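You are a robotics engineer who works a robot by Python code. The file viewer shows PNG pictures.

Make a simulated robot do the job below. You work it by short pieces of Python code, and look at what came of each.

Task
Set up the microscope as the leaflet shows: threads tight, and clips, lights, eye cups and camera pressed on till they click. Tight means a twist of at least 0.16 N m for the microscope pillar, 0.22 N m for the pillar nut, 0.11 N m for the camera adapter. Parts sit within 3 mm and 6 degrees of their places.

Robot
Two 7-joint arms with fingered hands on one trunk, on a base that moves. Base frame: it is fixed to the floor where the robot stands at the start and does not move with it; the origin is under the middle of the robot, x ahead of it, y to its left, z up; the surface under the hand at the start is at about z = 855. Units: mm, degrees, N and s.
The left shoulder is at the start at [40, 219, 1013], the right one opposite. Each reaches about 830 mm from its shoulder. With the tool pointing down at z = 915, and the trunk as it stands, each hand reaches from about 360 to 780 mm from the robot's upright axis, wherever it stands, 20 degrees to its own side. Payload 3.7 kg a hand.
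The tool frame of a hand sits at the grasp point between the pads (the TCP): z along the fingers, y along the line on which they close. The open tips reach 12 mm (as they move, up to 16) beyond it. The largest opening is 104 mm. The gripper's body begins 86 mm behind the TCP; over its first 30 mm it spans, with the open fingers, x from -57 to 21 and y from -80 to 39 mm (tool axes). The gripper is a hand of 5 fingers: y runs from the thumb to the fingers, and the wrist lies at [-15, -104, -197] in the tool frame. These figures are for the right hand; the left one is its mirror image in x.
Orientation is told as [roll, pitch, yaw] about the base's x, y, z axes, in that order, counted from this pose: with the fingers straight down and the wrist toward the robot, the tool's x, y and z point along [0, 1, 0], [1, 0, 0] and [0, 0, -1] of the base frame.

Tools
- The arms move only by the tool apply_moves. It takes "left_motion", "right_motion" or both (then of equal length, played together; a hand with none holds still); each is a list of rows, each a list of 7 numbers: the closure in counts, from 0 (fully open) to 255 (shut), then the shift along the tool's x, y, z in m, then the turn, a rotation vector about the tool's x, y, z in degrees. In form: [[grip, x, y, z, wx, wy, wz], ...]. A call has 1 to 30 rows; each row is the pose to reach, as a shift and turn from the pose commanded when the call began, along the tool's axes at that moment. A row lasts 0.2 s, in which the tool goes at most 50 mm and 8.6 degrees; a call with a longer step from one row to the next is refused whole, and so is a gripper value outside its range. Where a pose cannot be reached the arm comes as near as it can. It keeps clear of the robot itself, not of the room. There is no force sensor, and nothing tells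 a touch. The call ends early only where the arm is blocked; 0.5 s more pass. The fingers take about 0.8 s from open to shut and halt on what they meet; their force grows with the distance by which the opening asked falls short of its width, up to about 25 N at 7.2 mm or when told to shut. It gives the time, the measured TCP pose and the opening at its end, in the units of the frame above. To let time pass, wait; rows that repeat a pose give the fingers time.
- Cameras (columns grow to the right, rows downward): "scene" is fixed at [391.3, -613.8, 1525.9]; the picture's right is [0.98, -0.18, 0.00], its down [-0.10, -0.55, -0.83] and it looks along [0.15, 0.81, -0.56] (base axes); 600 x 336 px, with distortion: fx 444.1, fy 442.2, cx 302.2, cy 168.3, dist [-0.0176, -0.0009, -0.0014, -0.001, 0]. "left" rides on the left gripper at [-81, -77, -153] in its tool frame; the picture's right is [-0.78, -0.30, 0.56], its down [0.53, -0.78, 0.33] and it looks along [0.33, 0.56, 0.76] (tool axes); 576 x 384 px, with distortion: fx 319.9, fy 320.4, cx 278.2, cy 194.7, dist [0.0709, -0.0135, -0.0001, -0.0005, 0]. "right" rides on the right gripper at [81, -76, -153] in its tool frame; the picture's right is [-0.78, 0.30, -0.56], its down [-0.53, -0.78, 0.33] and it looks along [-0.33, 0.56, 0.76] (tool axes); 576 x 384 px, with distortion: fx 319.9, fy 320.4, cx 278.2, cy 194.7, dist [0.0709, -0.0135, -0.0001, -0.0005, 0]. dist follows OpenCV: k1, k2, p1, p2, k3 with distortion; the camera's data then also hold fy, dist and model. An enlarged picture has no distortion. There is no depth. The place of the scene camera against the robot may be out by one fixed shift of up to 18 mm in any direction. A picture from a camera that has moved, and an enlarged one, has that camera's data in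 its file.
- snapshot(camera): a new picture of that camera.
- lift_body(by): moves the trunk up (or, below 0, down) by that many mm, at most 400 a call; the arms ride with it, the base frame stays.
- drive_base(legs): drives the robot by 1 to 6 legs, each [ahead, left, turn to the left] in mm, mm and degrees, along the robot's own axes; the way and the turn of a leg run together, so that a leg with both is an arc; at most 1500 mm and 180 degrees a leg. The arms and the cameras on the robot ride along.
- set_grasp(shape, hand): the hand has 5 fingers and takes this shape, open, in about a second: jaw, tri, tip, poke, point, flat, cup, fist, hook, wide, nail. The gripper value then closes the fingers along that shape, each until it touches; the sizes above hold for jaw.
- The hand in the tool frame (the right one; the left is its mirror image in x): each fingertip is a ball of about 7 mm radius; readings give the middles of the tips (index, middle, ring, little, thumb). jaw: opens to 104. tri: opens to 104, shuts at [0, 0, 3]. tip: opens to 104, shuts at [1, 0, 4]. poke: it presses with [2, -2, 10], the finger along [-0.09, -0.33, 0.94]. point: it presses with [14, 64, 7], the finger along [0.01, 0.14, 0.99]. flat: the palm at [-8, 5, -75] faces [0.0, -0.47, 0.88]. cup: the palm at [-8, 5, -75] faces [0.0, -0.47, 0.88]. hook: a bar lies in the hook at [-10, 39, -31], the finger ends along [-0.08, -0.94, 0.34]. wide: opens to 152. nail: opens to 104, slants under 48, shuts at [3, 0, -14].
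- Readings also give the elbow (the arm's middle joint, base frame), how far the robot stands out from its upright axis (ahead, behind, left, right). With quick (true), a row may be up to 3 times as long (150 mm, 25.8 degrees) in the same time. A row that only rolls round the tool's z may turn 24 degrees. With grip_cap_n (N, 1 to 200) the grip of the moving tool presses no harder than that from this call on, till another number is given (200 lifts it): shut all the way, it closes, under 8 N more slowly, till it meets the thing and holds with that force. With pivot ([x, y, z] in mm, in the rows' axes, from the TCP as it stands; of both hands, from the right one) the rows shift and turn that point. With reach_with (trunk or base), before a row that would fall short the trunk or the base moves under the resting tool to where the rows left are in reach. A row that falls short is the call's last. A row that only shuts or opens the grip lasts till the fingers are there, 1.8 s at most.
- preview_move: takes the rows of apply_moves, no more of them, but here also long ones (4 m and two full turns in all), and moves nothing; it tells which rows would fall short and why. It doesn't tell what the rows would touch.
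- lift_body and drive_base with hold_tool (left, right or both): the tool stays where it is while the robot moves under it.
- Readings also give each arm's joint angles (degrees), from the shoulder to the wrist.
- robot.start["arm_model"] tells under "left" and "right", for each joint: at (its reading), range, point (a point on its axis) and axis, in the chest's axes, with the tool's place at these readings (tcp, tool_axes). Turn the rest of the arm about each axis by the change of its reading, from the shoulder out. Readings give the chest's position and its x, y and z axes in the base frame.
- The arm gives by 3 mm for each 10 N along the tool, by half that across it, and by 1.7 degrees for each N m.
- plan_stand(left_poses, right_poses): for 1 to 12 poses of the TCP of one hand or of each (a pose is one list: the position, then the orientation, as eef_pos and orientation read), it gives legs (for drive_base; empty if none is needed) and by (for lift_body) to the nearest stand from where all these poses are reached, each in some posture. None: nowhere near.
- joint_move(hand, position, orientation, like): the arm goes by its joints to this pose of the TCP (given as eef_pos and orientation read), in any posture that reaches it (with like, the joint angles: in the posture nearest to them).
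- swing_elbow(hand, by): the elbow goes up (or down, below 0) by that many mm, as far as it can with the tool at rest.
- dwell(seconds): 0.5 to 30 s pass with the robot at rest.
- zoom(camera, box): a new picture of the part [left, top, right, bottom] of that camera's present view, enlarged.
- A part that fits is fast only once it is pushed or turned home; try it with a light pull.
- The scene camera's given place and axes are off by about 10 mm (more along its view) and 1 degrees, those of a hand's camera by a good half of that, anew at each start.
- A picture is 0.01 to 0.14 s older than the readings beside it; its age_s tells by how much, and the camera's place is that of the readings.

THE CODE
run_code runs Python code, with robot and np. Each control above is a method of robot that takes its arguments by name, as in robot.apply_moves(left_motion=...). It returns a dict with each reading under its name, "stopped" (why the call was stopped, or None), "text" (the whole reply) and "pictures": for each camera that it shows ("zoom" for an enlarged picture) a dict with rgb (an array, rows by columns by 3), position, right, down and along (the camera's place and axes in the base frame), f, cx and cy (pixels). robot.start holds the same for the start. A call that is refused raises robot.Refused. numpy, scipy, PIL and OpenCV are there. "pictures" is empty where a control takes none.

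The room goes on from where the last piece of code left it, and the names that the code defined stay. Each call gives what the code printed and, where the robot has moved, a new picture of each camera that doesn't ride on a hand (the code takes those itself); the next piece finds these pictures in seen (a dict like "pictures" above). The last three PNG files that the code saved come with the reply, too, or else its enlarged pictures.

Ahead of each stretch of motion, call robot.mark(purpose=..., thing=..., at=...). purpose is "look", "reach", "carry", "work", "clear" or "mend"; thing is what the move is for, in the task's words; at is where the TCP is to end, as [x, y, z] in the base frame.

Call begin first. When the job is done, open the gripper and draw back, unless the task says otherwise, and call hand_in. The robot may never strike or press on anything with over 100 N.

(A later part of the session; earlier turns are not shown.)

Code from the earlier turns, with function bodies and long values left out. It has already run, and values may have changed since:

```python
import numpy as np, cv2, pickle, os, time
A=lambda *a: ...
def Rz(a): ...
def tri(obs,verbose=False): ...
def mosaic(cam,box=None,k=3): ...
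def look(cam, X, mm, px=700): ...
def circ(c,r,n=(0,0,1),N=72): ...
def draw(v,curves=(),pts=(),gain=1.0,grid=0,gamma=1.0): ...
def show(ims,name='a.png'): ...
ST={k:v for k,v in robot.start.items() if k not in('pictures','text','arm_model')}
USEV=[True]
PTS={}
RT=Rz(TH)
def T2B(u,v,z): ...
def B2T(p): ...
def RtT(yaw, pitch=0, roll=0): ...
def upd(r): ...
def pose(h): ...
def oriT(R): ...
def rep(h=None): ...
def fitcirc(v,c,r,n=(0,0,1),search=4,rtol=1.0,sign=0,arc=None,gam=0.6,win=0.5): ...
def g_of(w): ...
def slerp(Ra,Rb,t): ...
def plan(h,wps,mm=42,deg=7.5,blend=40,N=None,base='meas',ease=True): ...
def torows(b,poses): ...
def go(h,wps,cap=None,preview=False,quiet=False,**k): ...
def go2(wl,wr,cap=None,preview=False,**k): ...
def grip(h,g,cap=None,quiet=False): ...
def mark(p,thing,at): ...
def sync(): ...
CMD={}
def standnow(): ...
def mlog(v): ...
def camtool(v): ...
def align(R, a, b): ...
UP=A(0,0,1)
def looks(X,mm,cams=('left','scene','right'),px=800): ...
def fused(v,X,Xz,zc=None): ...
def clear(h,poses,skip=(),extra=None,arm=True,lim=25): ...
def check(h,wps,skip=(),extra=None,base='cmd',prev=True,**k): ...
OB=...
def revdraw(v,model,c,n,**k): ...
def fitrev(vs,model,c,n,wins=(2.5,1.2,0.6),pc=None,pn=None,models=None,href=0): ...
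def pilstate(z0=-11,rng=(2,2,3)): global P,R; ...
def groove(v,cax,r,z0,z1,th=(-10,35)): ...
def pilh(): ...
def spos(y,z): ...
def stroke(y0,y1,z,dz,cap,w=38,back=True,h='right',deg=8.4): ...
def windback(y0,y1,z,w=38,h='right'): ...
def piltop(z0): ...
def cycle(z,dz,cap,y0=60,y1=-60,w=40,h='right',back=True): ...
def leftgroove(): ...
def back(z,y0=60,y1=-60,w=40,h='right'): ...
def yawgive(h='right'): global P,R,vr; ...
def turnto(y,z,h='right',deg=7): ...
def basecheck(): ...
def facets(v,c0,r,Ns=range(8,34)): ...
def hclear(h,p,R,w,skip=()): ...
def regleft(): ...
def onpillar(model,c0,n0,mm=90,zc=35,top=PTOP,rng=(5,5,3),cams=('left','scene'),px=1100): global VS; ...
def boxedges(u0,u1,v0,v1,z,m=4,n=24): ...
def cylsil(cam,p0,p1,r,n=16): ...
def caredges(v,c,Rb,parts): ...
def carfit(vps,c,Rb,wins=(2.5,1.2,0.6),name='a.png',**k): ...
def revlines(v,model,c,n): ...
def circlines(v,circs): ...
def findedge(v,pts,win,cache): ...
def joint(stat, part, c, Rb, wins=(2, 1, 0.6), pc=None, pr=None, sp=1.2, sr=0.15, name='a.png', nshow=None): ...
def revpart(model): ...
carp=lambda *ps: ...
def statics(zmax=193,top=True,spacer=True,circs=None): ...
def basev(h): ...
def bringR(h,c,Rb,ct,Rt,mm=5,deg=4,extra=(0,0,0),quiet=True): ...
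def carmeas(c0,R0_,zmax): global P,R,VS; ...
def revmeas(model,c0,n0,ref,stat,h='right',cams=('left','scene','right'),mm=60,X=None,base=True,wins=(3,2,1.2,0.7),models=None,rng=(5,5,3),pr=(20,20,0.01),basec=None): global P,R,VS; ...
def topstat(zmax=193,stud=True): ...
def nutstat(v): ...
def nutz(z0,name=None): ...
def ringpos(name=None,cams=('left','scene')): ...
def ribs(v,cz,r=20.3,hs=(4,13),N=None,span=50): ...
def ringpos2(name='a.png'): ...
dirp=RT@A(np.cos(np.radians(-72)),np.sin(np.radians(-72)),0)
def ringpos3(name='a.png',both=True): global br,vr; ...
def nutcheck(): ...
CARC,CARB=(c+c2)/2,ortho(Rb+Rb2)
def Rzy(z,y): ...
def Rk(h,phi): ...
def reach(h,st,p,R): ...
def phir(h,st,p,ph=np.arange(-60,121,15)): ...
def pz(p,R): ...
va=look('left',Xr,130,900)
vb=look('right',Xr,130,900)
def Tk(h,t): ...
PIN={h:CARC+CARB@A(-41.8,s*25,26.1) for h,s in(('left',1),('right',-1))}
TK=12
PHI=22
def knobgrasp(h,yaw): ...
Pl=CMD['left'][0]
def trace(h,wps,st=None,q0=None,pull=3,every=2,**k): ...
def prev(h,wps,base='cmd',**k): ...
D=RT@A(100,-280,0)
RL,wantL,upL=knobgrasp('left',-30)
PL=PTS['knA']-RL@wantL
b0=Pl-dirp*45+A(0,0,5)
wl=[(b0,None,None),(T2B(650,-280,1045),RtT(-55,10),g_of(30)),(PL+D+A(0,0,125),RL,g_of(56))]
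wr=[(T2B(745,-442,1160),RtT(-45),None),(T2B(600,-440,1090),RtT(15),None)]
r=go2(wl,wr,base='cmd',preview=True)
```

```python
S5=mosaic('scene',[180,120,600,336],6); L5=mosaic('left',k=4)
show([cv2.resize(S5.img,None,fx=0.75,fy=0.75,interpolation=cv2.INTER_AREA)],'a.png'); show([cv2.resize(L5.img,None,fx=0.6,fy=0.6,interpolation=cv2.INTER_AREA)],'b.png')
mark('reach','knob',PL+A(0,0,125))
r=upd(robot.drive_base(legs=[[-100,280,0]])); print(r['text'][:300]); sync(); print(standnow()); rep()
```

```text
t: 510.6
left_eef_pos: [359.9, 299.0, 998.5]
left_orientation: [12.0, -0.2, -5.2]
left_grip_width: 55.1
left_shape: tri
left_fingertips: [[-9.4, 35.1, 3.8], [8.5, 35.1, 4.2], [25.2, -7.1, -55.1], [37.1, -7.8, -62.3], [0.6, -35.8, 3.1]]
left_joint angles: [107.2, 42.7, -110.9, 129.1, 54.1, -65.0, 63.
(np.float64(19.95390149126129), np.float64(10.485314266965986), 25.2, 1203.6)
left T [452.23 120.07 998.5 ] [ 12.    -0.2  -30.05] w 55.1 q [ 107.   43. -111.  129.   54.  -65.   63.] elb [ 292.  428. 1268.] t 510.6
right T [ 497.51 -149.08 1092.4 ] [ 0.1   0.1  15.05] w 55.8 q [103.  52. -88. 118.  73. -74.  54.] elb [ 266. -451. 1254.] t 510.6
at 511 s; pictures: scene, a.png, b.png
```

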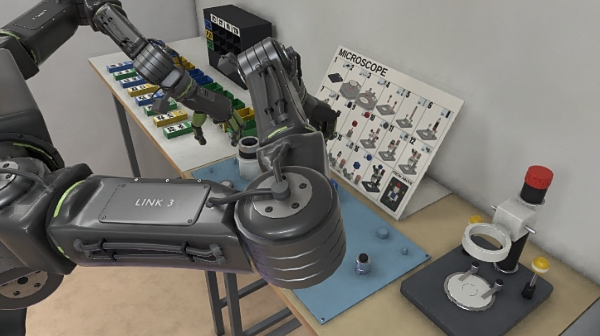

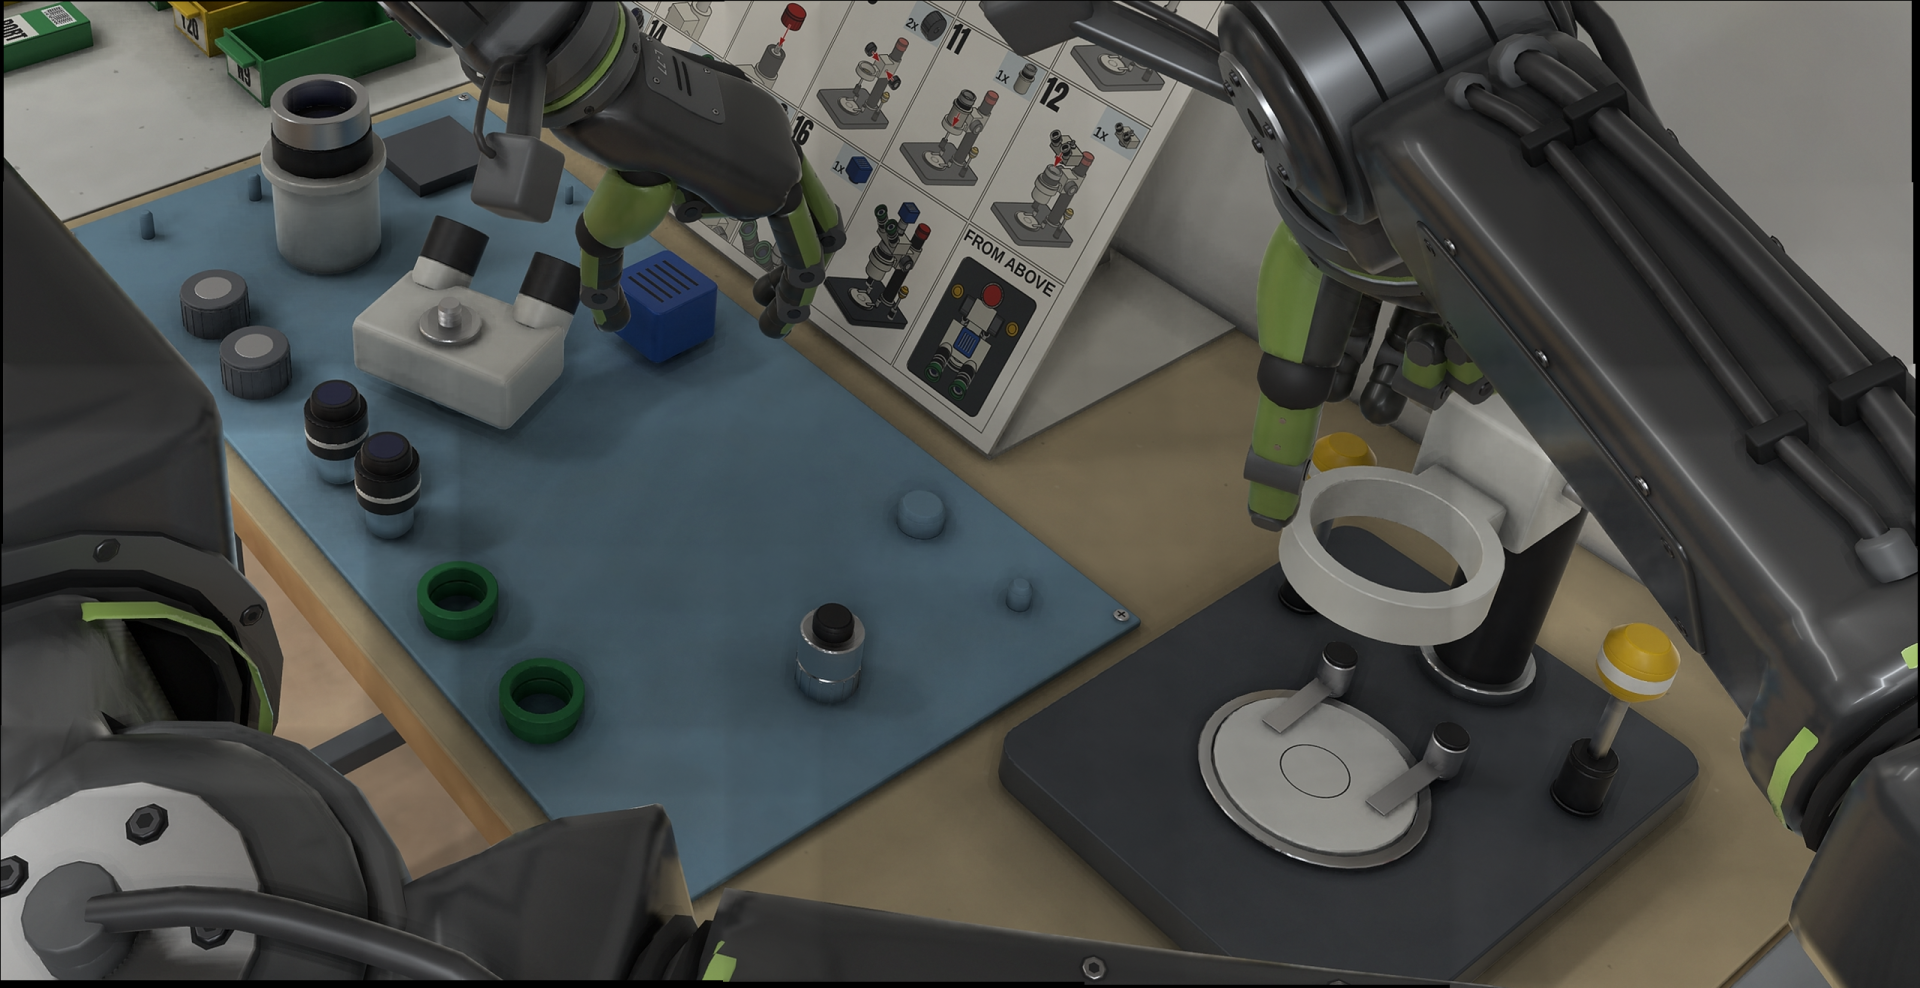

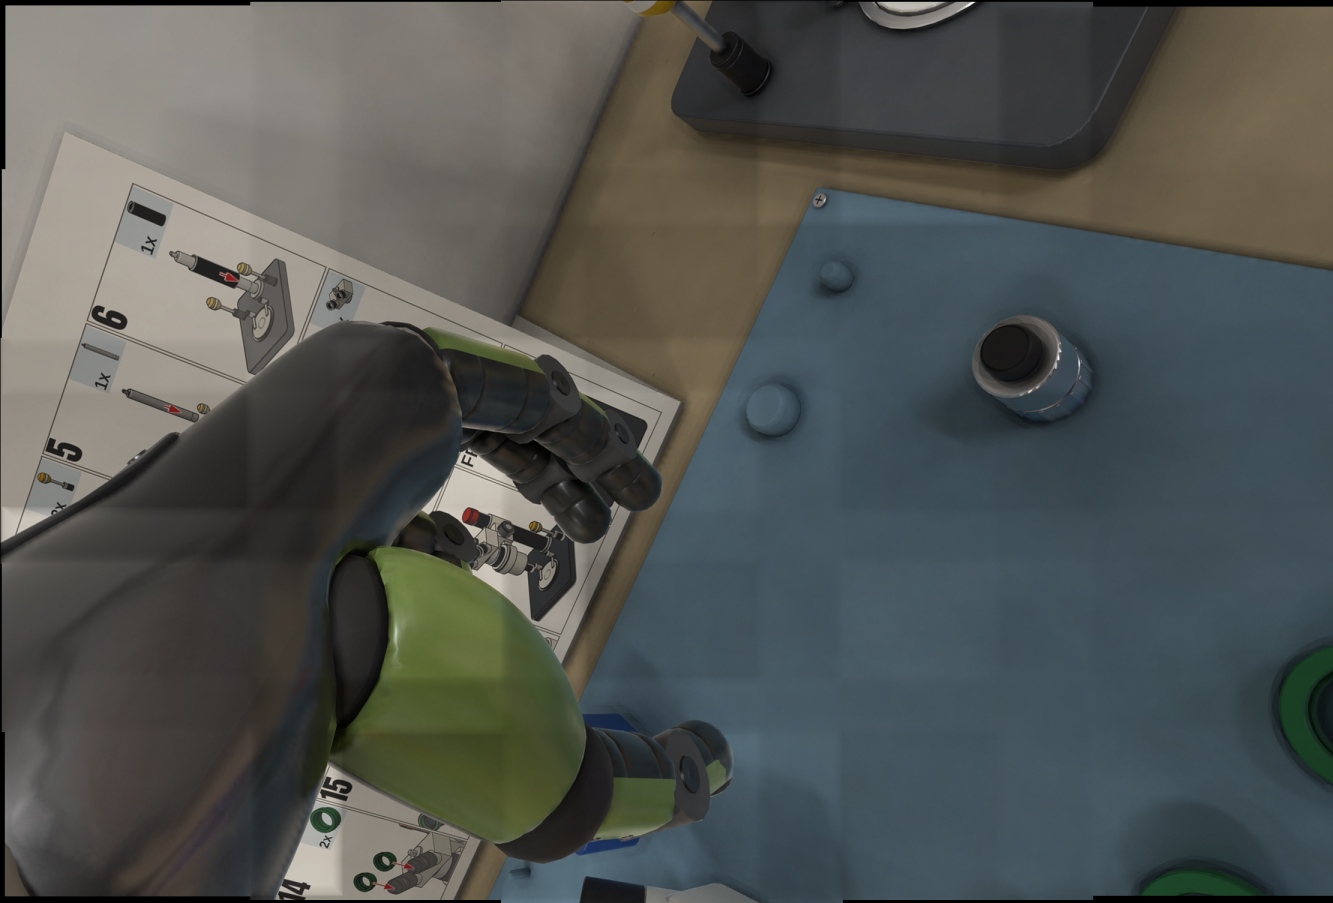

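```python
L6=mosaic('left',k=4); R6=mosaic('right',k=4); S6=look('scene',CARC+RT@A(-50,0,-10),130,1300)
show([cv2.resize(L6.img,None,fx=0.6,fy=0.6,interpolation=cv2.INTER_AREA)],'b.png'); show([cv2.resize(R6.img,None,fx=0.6,fy=0.6,interpolation=cv2.INTER_AREA)],'c.png')
v=look('left',PTS['knA'],30,600); f=fitcirc(v,PTS['knA'],10,search=5,rtol=0.3); print(B2T(f[0]-PTS['knA']),f[1:])
mark('reach','knob',PL)
w=[(PL+A(0,0,65),RL,g_of(54)),(PL+A(0,0,30),RL,g_of(54))]; check('left',w,skip=('knA',))
go('left',w,base='cmd',mm=35)
v=look('left',PTS['knA'],32,700); mlog(v); f=fitcirc(v,PTS['knA'],10,search=5,rtol=0.3); print(B2T(f[0]-PTS['knA']),f[1:],fused(v,f[0],PTS['knA']))
show([draw(v,[circ(f[0],f[1]),circ(f[0]-A(0,0,1.5),18)],gamma=0.7)],'a.png')
```

```text
[0.89 1.   0.  ] (np.float64(9.960582541806817), 1.0)
 clearance left 8 rows: [('bodyF', (15.4, 7, 9)), ('body', (16.9, 7, 17))]
  4 every row is in reach
left T [455.99 112.49 899.1 ] [ 12.1   -0.1  -30.15] w 54.5 q [  93.   39. -116.  124.   35.  -62.   71.] elb [ 313.  412. 1210.] t 511.7
   off from aim (table axes) [ 2.31  0.51 -2.58] [ 0.04 -0.14 -0.15]
[0.46 0.09 0.  ] (np.float64(9.922509251294484), 1.0) (array([-4.4 , -1.8 , 22.44]), array([22.23, 22.64]))
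at 512 s; pictures: scene, b.png, c.png, a.png
```

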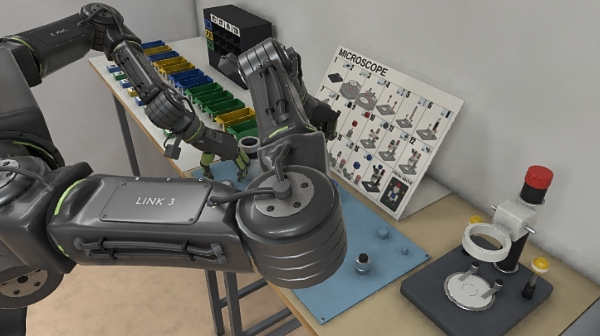

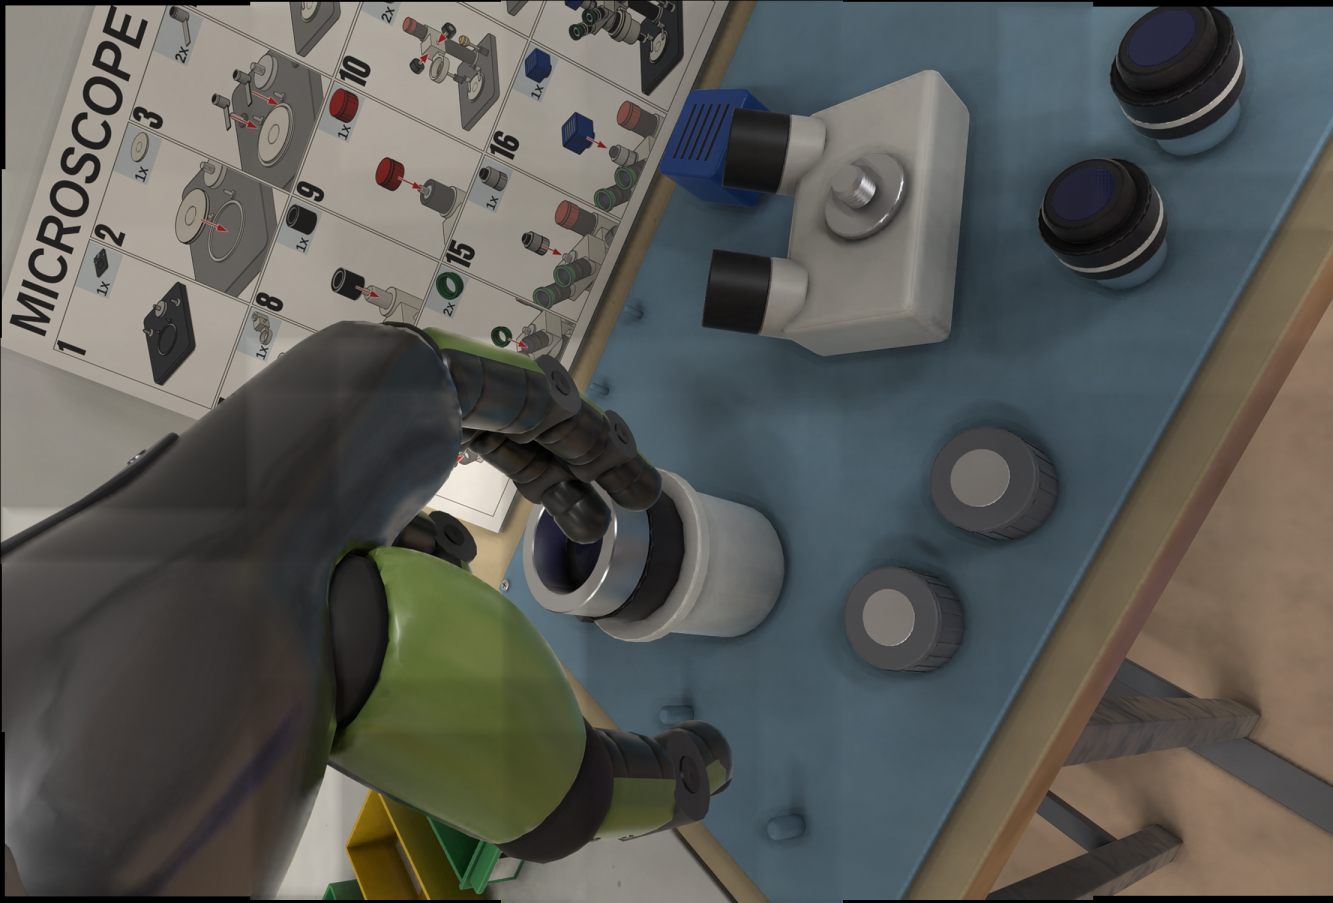

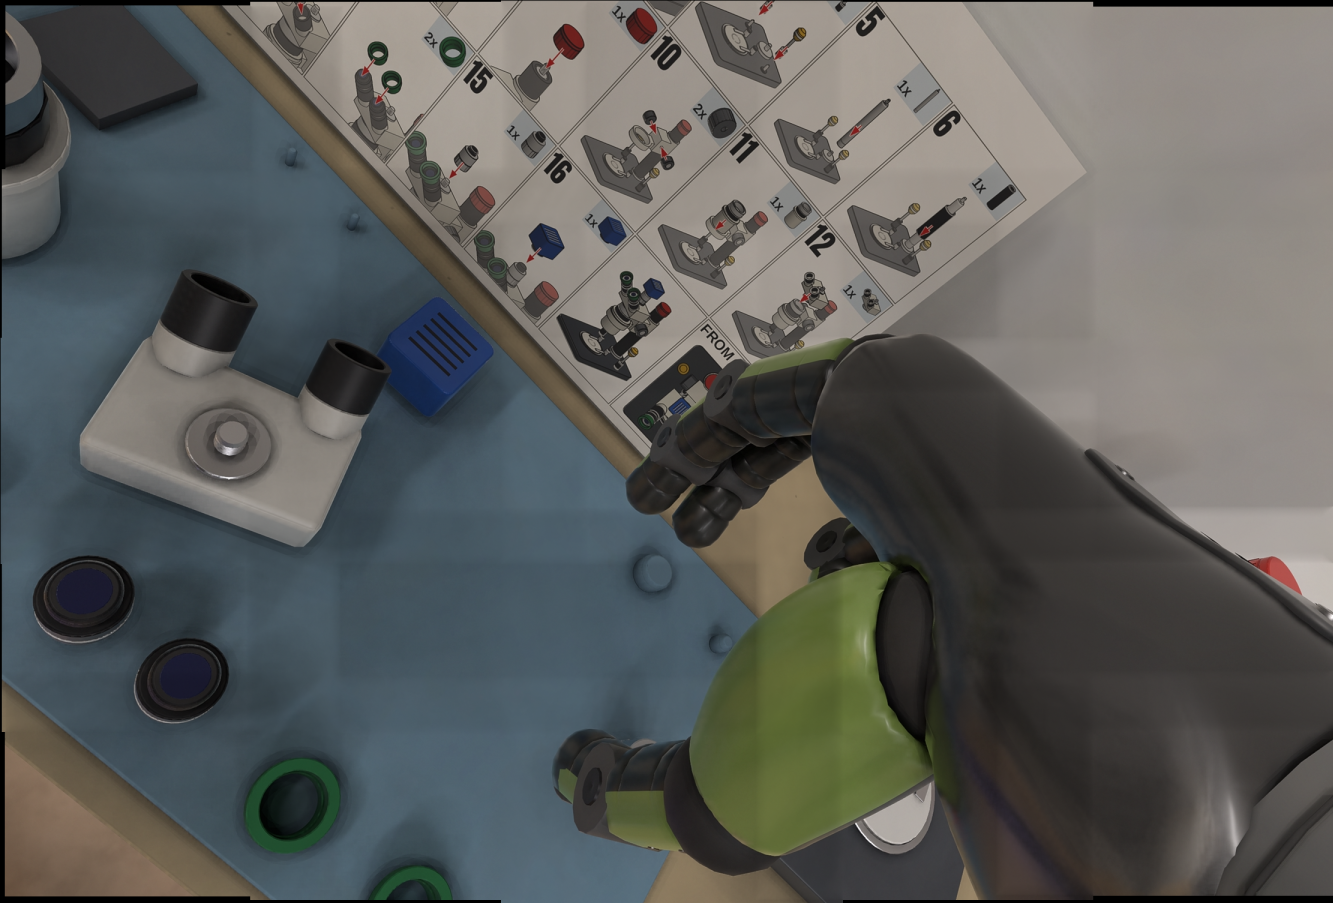

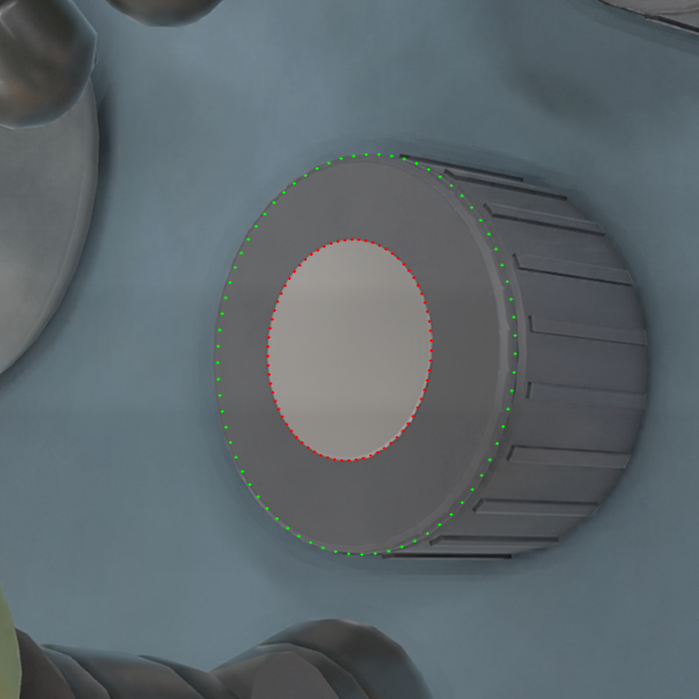

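```python
def pick2(h,top,r,Pg,Rg,want,cap,n=UP,tol=2.2,sign=0,mmv=32,rtol=0.2,name='a.png',mm=13):
    go(h,[(Pg,Rg)],base='cmd',mm=mm,quiet=True)
    v=look(h,top,mmv,700); mlog(v); f=fitcirc(v,top,r,n,search=4,rtol=rtol,sign=sign); ih,zs=fused(v,f[0],top); print('at',ih,'want',want,zs,f[1:],'give',B2T(pose(h)[0]-CMD[h][0]))
    show([draw(v,[circ(f[0],f[1],n)],gamma=0.7)],name)
    if np.linalg.norm(ih-want)>tol: print('NOT CENTRED'); return ih,False
    grip(h,255,cap=cap); return ih,True
ih,ok=pick2('left',PTS['knA'],9.95,PL+RT@A(0.2,0,0.3),RL,wantL,14)
```

```text
at [ 2.62 -0.12 -4.52] want [ 1.56  0.   -3.84] [-3.96 -5.08] (np.float64(10.002676838690194), 0.9888888888888889) give [-0.07  1.52 -1.28]
left T [454.21 113.87 871.1 ] [ 12.1   -0.1  -30.05] w 27.9 q [  88.   38. -117.  122.   30.  -62.   73.] elb [ 317.  412. 1189.] t 514.3
   tips [[-8.6, 19.3, 3.2], [8.7, 19.8, 3.6], [25.3, -7.5, -56.7], [36.1, -7.6, -64.0], [-0.1, -23.5, 3.5]]
at 514 s; pictures: scene, a.png
```

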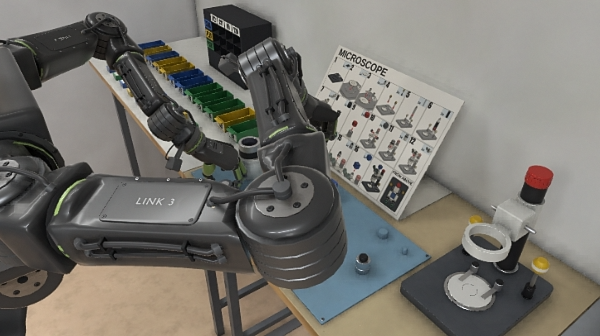

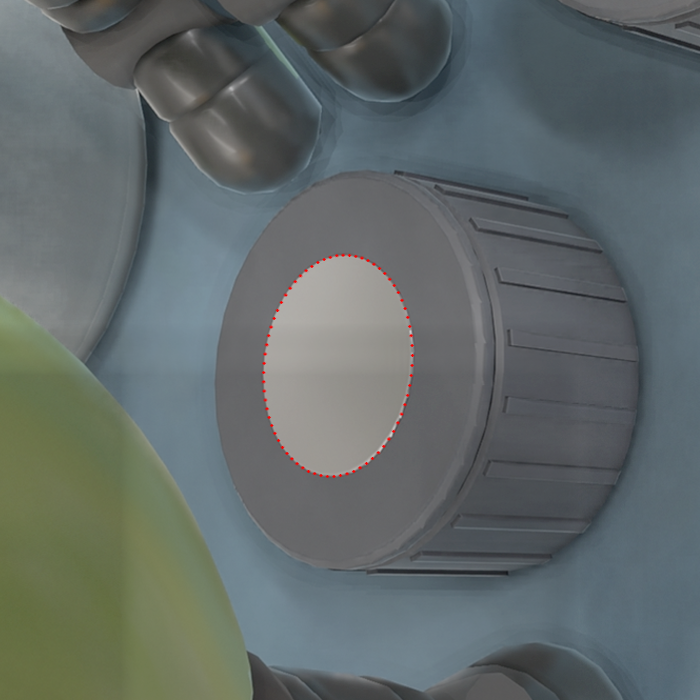

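```python
OB.pop('knA',None)
RR,wantR,upR=knobgrasp('right',25); PR=PTS['knB']-RR@wantR
clear('right',[(PR,RR,g_of(54))],skip=('knB',),arm=False,lim=30)
KN=[('c',21.5,9.95,'all'),('c',20.2,17.9,'far'),('c',0.5,18.0,'near'),('l',3,17,18.2)]
wl=[(CMD['left'][0]+A(0,0,45),None),(T2B(455,160,1000),RL),(T2B(520,290,1030),slerp(RL,Rk('left',PHI)@Tk('left',TK),0.3))]
check('left',wl,extra=[(0,0,6,21)])
mark('carry','knob',T2B(520,290,1030))
go('left',wl,base='cmd')
v=look('left',pose('left')[0],34,700); P,R=camtool(v); c,n,q=fitrev([v],KN,P+R@(ih-21.5*upL),R@upL,(2.5,1.2,0.6)); print(R.T@(c-P),R.T@n,upL,q)
show([revdraw(v,KN,c,n,gamma=0.7)],'a.png'); HK={'left':(R.T@(c-P),R.T@n)}
wr=[(PR+A(0,0,130)+RT@A(0,-40,0),RR,g_of(54)),(PR+A(0,0,70),RR),(PR+A(0,0,30),RR)]
check('right',wr,skip=('knB',))
```

```text
clearance right 1 rows: [('table', (3.9, 0, 4)), ('bodyF', (28.1, 0, 10)), ('headnearL', (29.0, 0, 16))]
 clearance left 21 rows: [('table', (-0.9, 0, 'held')), ('body', (13.8, 0, 17)), ('bodyF', (16.4, 2, 9)), ('knB', (18.1, 0, 4))]
  9 every row is in reach
left T [ 520.18  287.74 1028.4 ] [-15.6    0.9  -17.85] w 26.8 q [ 108.   69. -109.  102.  101.  -47.   16.] elb [ 181.  516. 1236.] t 517.4
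   off from aim (table axes) [ 0.18 -2.26 -1.6 ] [ 0.06 -0.15 -0.02]
[-2.04 -2.73 14.74] [ 0.16  0.01 -0.99] [ 0.21  0.   -0.98] [[107, 135]]
 clearance right 22 rows: []
  9 every row is in reach
at 517 s; pictures: scene, a.png
```

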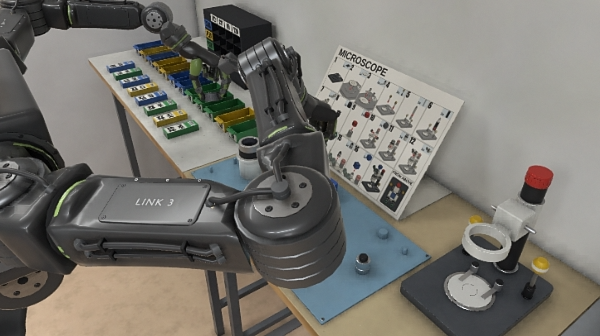

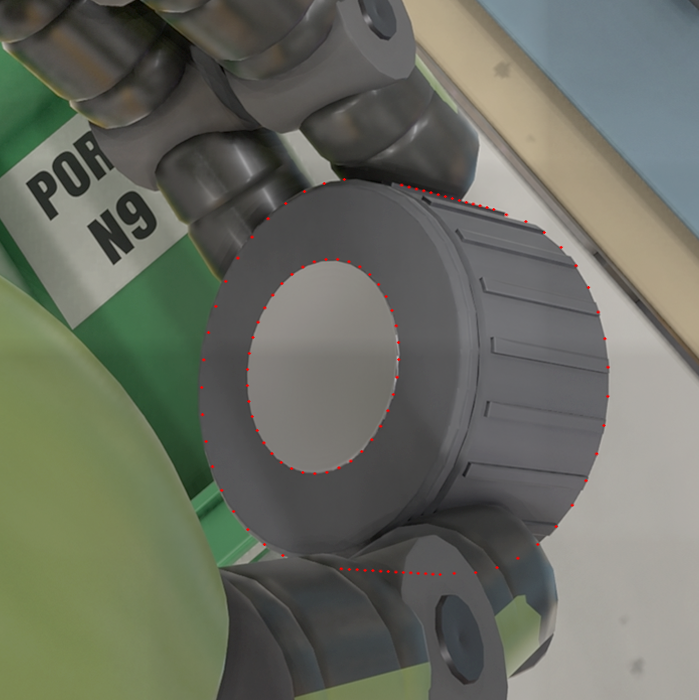

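```python
mark('reach','knob',PR)
go('right',wr,base='cmd',mm=38)
v=look('right',PTS['knB'],32,700); mlog(v); f=fitcirc(v,PTS['knB'],9.95,search=5,rtol=0.2); dk=f[0]-PTS['knB']; print(B2T(dk),f[1:],fused(v,f[0],PTS['knB']))
if np.linalg.norm(dk)<2 and f[2]>0.6:
    ihR,ok=pick2('right',PTS['knB'],9.95,PR+dk*0.7+RT@A(0.5,0,0.3),RR,wantR,14)
```

```text
right T [445.25  57.4  904.1 ] [-12.2   -0.2   25.25] w 54.6 q [  87.   10. -106.  110.   41.  -80.   81.] elb [ 375. -245. 1177.] t 520.4
   off from aim (table axes) [-2.62  1.65  2.4 ] [-0.1  -0.27  0.25]
[ 2.77 -1.29  0.  ] (np.float64(10.059465383122266), 1.0) (array([-0.13,  3.28, 28.53]), array([28.66, 28.4 ]))
at 520 s; pictures: scene, 4011_zoom.png, 4012_zoom.png, 4013_zoom.png
```

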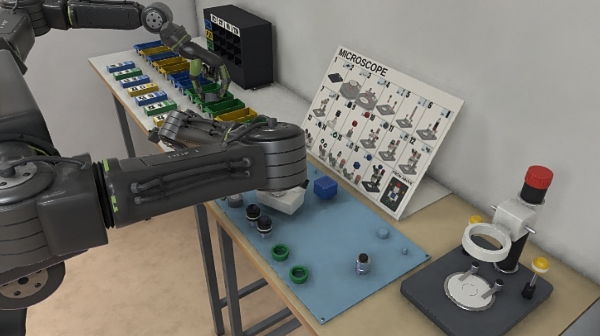

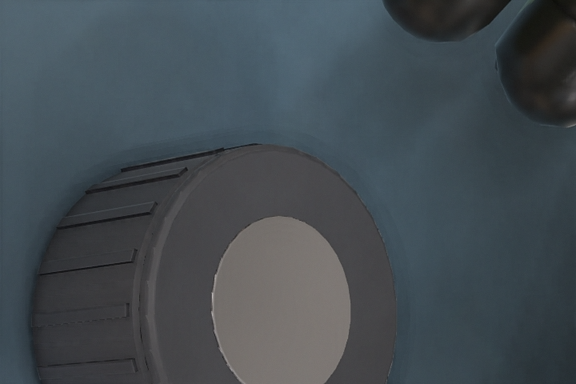

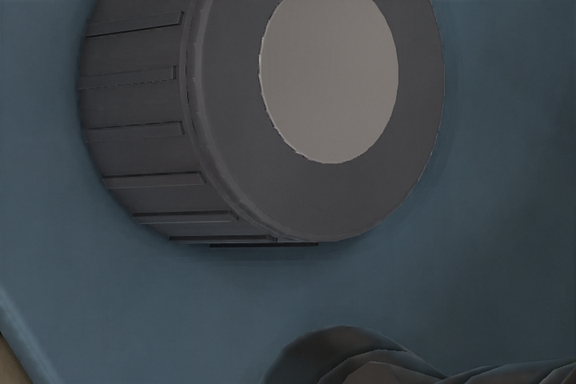

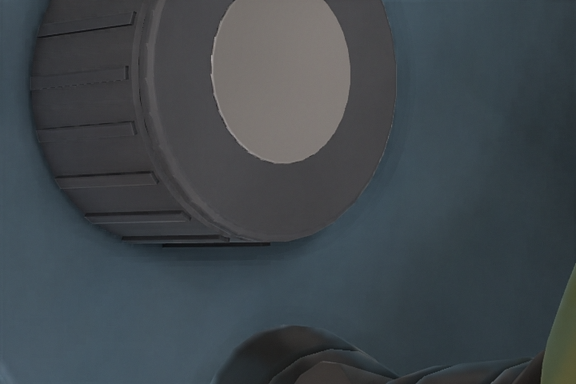

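```python
ihh,_=fused(v,f[0],PTS['knB']); Pm,Rm=pose('right'); X=Pm+Rm@ihh; print(B2T(X-PTS['knB']))
ihR,ok=pick2('right',PTS['knB'],9.95,X-RR@wantR+RT@A(0.6,-0.3,-0.3),RR,wantR,14)
```

```text
[ 2.76 -1.82  0.48]
at [-0.49  0.21 -3.18] want [-1.56  0.   -3.84] [-2.64 -3.73] (np.float64(10.082581159291745), 1.0) give [-0.78 -0.73  0.72]
right T [450.35  52.95 872.7 ] [-12.2   -0.1   25.25] w 27.4 q [  83.   10. -108.  107.   37.  -78.   82.] elb [ 372. -246. 1156.] t 523.4
   tips [[9.4, 20.8, 3.7], [-9.1, 17.8, 3.6], [-24.6, -6.5, -60.0], [-36.1, -8.6, -66.0], [0.7, -22.1, 3.1]]
at 523 s; pictures: scene, a.png
```

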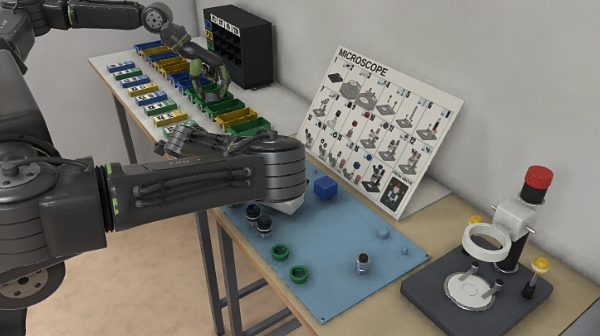

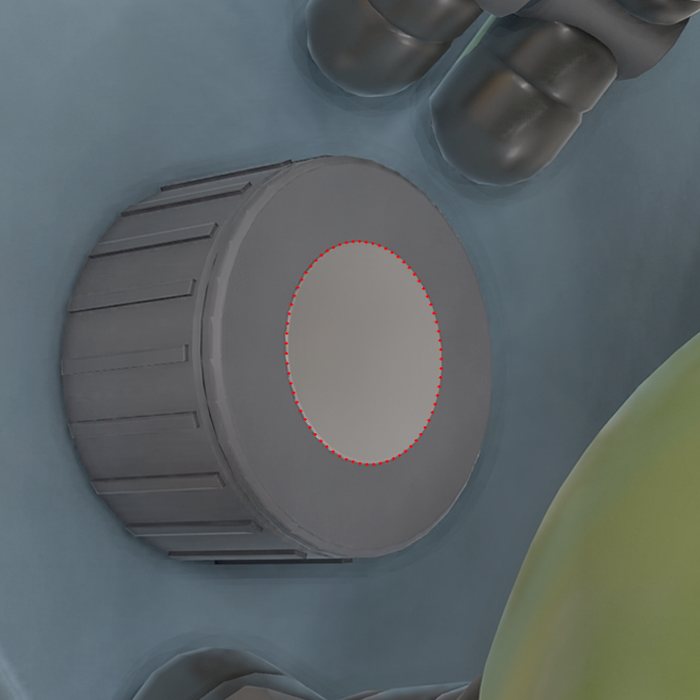

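```python
OB.pop('knB',None)
def legsto(u,v,hd=24.8):
    x,y,h0=ST['robot x, y, heading']; d=Rz(-h0)@(T2B(u,v,0)-A(x,y,0)); return [[float(d[0]),float(d[1]),0.]]
stB=(116,-283); st=standnow(); D=RT@A(st[0]-stB[0],st[1]-stB[1],0); print(B2T(D),legsto(*stB))
RKN={h:Rk(h,PHI)@Tk(h,TK) for h in('left','right')}
SG={'left':1,'right':-1}; VV=RT@A(0,1,0)
def knobpose(h,gap,hc=None):
    hc=HK[h][0] if hc is None else hc
    return PIN[h]+VV*SG[h]*gap-RKN[h]@hc
HK['right']=(ihR-21.5*upR,upR)
wr=[(CMD['right'][0]+A(0,0,60),None),(T2B(455,20,1010),RR),(T2B(490,-270,1055),slerp(RR,RKN['right'],0.55))]
check('right',wr,extra=[(0,0,6,20)])
print(prev('right',wr+[(knobpose('right',65)+D+A(0,0,15),RKN['right']),(knobpose('right',0)+D,RKN['right'])]))
print(prev('left',[(knobpose('left',80)+D+A(0,0,15),RKN['left']),(knobpose('left',0)+D,RKN['left'])]))
```

```text
[-96.09 293.39   0.  ] [[94.2940958187579, -293.9760643629915, 0.0]]
 clearance right 31 rows: [('table', (0.1, 0, 'held'))]
  12 every row is in reach
20 every row is in reach
13 every row is in reach
at 523 s; pictures: scene
```

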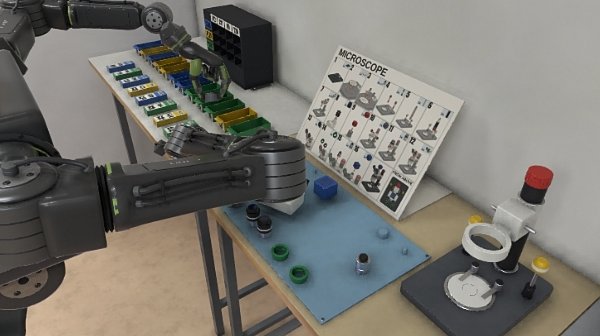

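```python
mark('carry','knob',knobpose('right',30))
go('right',wr,base='cmd')
def inhandfit(h,model,hc,hn,mm=34,name='a.png',wins=(2.5,1.2,0.6),**k):
    Pm,Rm=pose(h); v=look(h,Pm+Rm@(hc+hn*10),mm,800); P,R=camtool(v); USEV[0]=False
    c,n,q=fitrev([v],model,P+R@hc,R@hn,wins,**k); im=revdraw(v,model,c,n,gamma=0.7); USEV[0]=True
    print(h,R.T@(c-P),R.T@n,q); 
    if name: show([im],name)
    return R.T@(c-P),R.T@n
HK['right']=inhandfit('right',KN,*HK['right'])
r=upd(robot.drive_base(legs=legsto(*stB))); sync(); print(standnow()); rep()
```

```text
right T [ 489.99 -271.23 1054.4 ] [38.    7.    6.95] w 25.7 q [ 86.  78. -84. 103. 113. -52.  25.] elb [ 148. -519. 1200.] t 527.0
   off from aim (table axes) [-0.01 -1.23 -0.6 ] [ 0.02 -0.15  0.22]
right [ 5.49 -1.27 14.74] [-0.17  0.01 -0.99] [[121, 140]]
(np.float64(114.71868220195518), np.float64(-292.93211492399877), 24.8, 1204.3)
left T [ 615.48  -16.92 1029.1 ] [-15.6    1.   -18.25] w 27.0 q [ 109.   69. -111.  102.  102.  -47.   16.] elb [ 279.  215. 1240.] t 529.7
right T [ 583.02 -575.28 1051.7 ] [38.    7.    6.55] w 25.8 q [ 86.  78. -84. 102. 113. -52.  25.] elb [ 236. -816. 1200.] t 529.7
at 530 s; pictures: scene, a.png
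```

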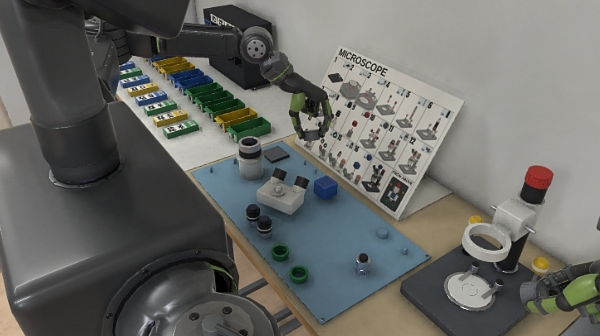

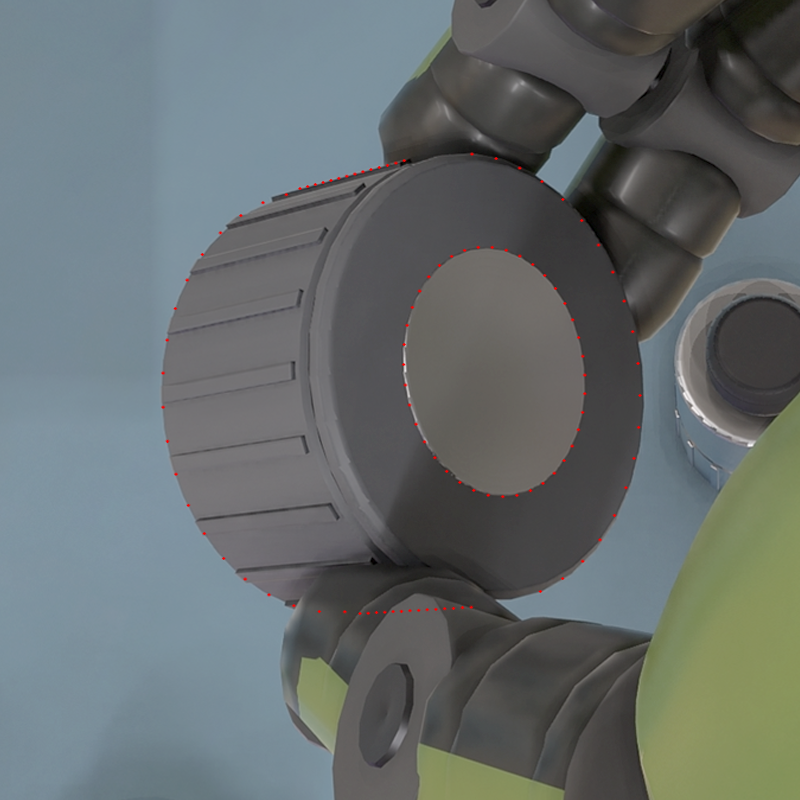

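```python
HK['left']=inhandfit('left',KN,*HK['left'],name=None); HK['right']=inhandfit('right',KN,*HK['right'],name=None)
NV=CARB@A(0,1,0); print(B2T(NV))
for h in('left','right'): RKN[h]=align(Rk(h,PHI)@Tk(h,TK),HK[h][1],VV*SG[h])
wl=[(knobpose('left',130)+RT@A(-25,0,20),slerp(CMD['left'][1],RKN['left'],0.9)),(knobpose('left',70),RKN['left']),(knobpose('left',32),RKN['left'])]
wr=[(knobpose('right',80)+RT@A(-40,0,25),slerp(CMD['right'][1],RKN['right'],0.9)),(knobpose('right',62),RKN['right']),(knobpose('right',32),RKN['right'])]
check('left',wl,extra=[(0,0,4,19)],blend=25); check('right',wr,extra=[(3,0,4,19)],blend=25)
r=go2(wl,wr,base='cmd',preview=True,blend=25)
```

```text
left [-2.27 -3.1  14.34] [ 0.17  0.01 -0.99] [[105, 134]]
right [ 4.29 -1.1  15.73] [-0.15  0.02 -0.99] [[105, 136]]
[-0.    1.   -0.01]
 clearance left 27 rows: [('pinL', (5.1, 26, 'held')), ('ltL', (22.9, 26, 9)), ('carB', (23.5, 26, 'held'))]
  13 every row is in reach
 clearance right 15 rows: [('rack', (-18.9, 11, 20)), ('pinR', (6.5, 14, 'held')), ('ltR', (21.7, 14, 9)), ('carB', (25.0, 14, 'held'))]
  9 every row is in reach
13 rows: every row is in reach
left fingertips at the last pose, as now bent (base frame): [[850.0, -18.0, 1016.0], [843.0, -17.0, 998.0], [792.0, 37.0, 1003.0], [783.0, 40.0, 994.0], [811.0, -34.0, 1022.0]]
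right fingertips at the last pose, as now bent (base frame): [[906.0, -142.0, 1013.0], [899.0, -148.0, 999.0], [907.0, -223.0, 1003.0], [904.0, -230.0, 993.0], [867.0, -161.0, 1022.0]]
at 530 s; pictures: scene, 4042_zoom.png, 4043_zoom.png, 4044_zoom.png
```

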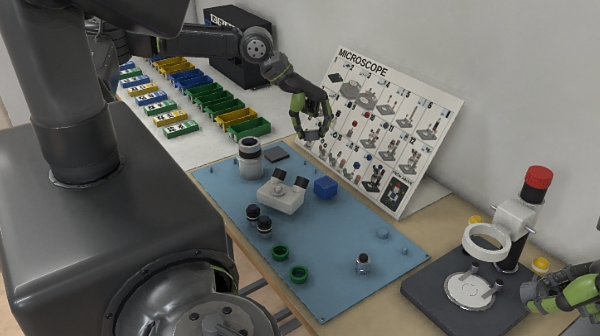

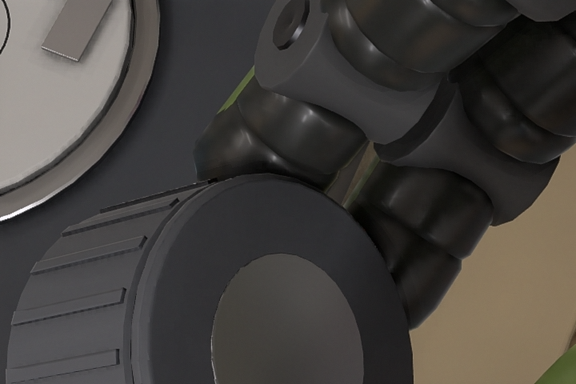

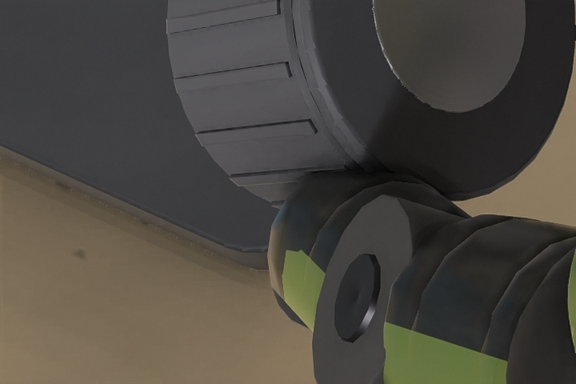

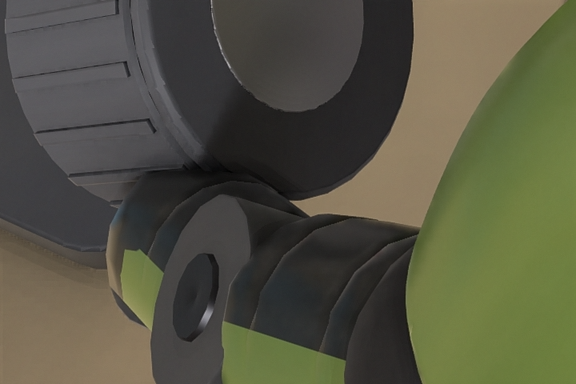

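```python
print('phone corner',B2T(tri([(va,(380,265)),(vb,(597,432))],True)))
print('hub front top', B2T(va.onplane((610,310),va.onz((742,500),849),RT@A(1,0,0))), B2T(va.onz((742,500),849)))
for uv in[(345,150),(225,0),(400,118)]: print('side wall',uv,B2T(vb.onplane(uv,T2B(760,-647,849),VV)))
for uv in[(420,478)]: print('side wall',uv,B2T(va.onplane(uv,T2B(760,-647,849),VV)))
v=look('scene',T2B(700,-640,940),150,700); show([v],'a.png')
```

```text
[ 959.96 -295.19  984.74] [2.5, 2.5]
phone corner [ 747.03 -671.28  984.74]
hub front top [ 732.18 -756.92  924.65] [ 732.18 -756.87  849.  ]
side wall (345, 150) [ 846.16 -647.    978.11]
side wall (225, 0) [ 897.17 -647.    967.4 ]
side wall (400, 118) [ 844.81 -647.   1000.73]
side wall (420, 478) [ 759.76 -647.    932.74]
at 530 s; pictures: a.png
```

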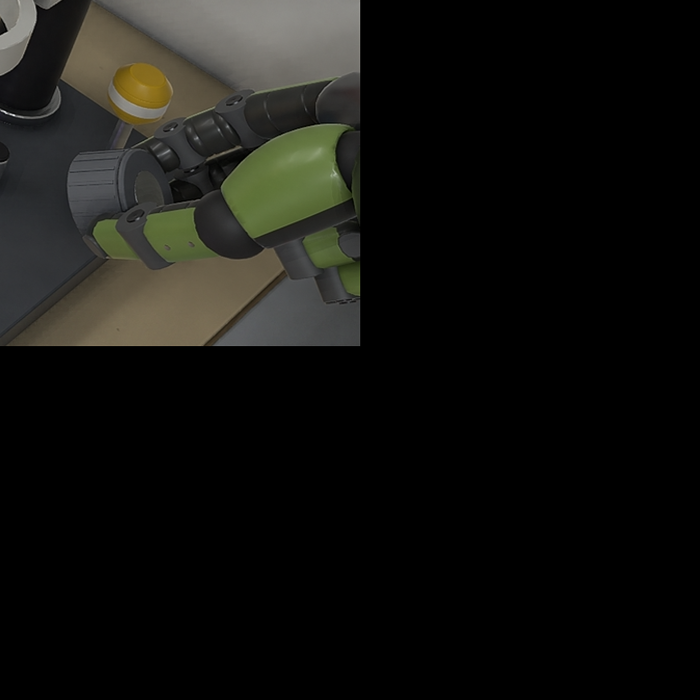

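```python
wr=[(knobpose('right',62)+RT@A(-45,0,32),slerp(CMD['right'][1],RKN['right'],0.9)),(knobpose('right',46)+A(0,0,6),RKN['right']),(knobpose('right',32),RKN['right'])]
OB['phone']=(775,-700,42,854,992); OB['rackw']=(790,-670,30,854,1002)
check('right',wr,extra=[(3,0,4,19)],blend=25)
mark('carry','knob',knobpose('right',32))
go2(wl,wr,base='cmd',blend=25,mm=36)
XC=(PIN['left']+PIN['right'])/2
VS=looks(XC,85,px=1000); show(VS[:2],'a.png'); show(VS[2],'b.png')
```

```text
clearance right 14 rows: [('rack', (-11.8, 11, 20)), ('pinR', (6.5, 13, 'held')), ('rackw', (18.2, 11, 19)), ('ltR', (21.7, 13, 9)), ('phone', (22.1, 11, 20)), ('carB', (25.0, 13, 'held'))]
  9 every row is in reach
left T [ 742.73 -368.22 1011.8 ] [-79.7   22.     0.85] w 25.8 q [  81.   22. -100.   70.  136.   -9.   50.] elb [ 449.   27. 1153.] t 533.5
   off from aim (table axes) [-0.06  1.86 -2.05] [ 0.26 -0.01 -0.16]
right T [ 738.41 -515.55 1014.4 ] [80.8  21.9  -1.35] w 25.7 q [ 62.  49. -66.  62. 142. -47.  24.] elb [ 348. -737. 1109.] t 533.5
   off from aim (table axes) [-1.68 -0.69  1.25] [-0.02 -0.13 -0.1 ]
at 534 s; pictures: scene, a.png, b.png
```

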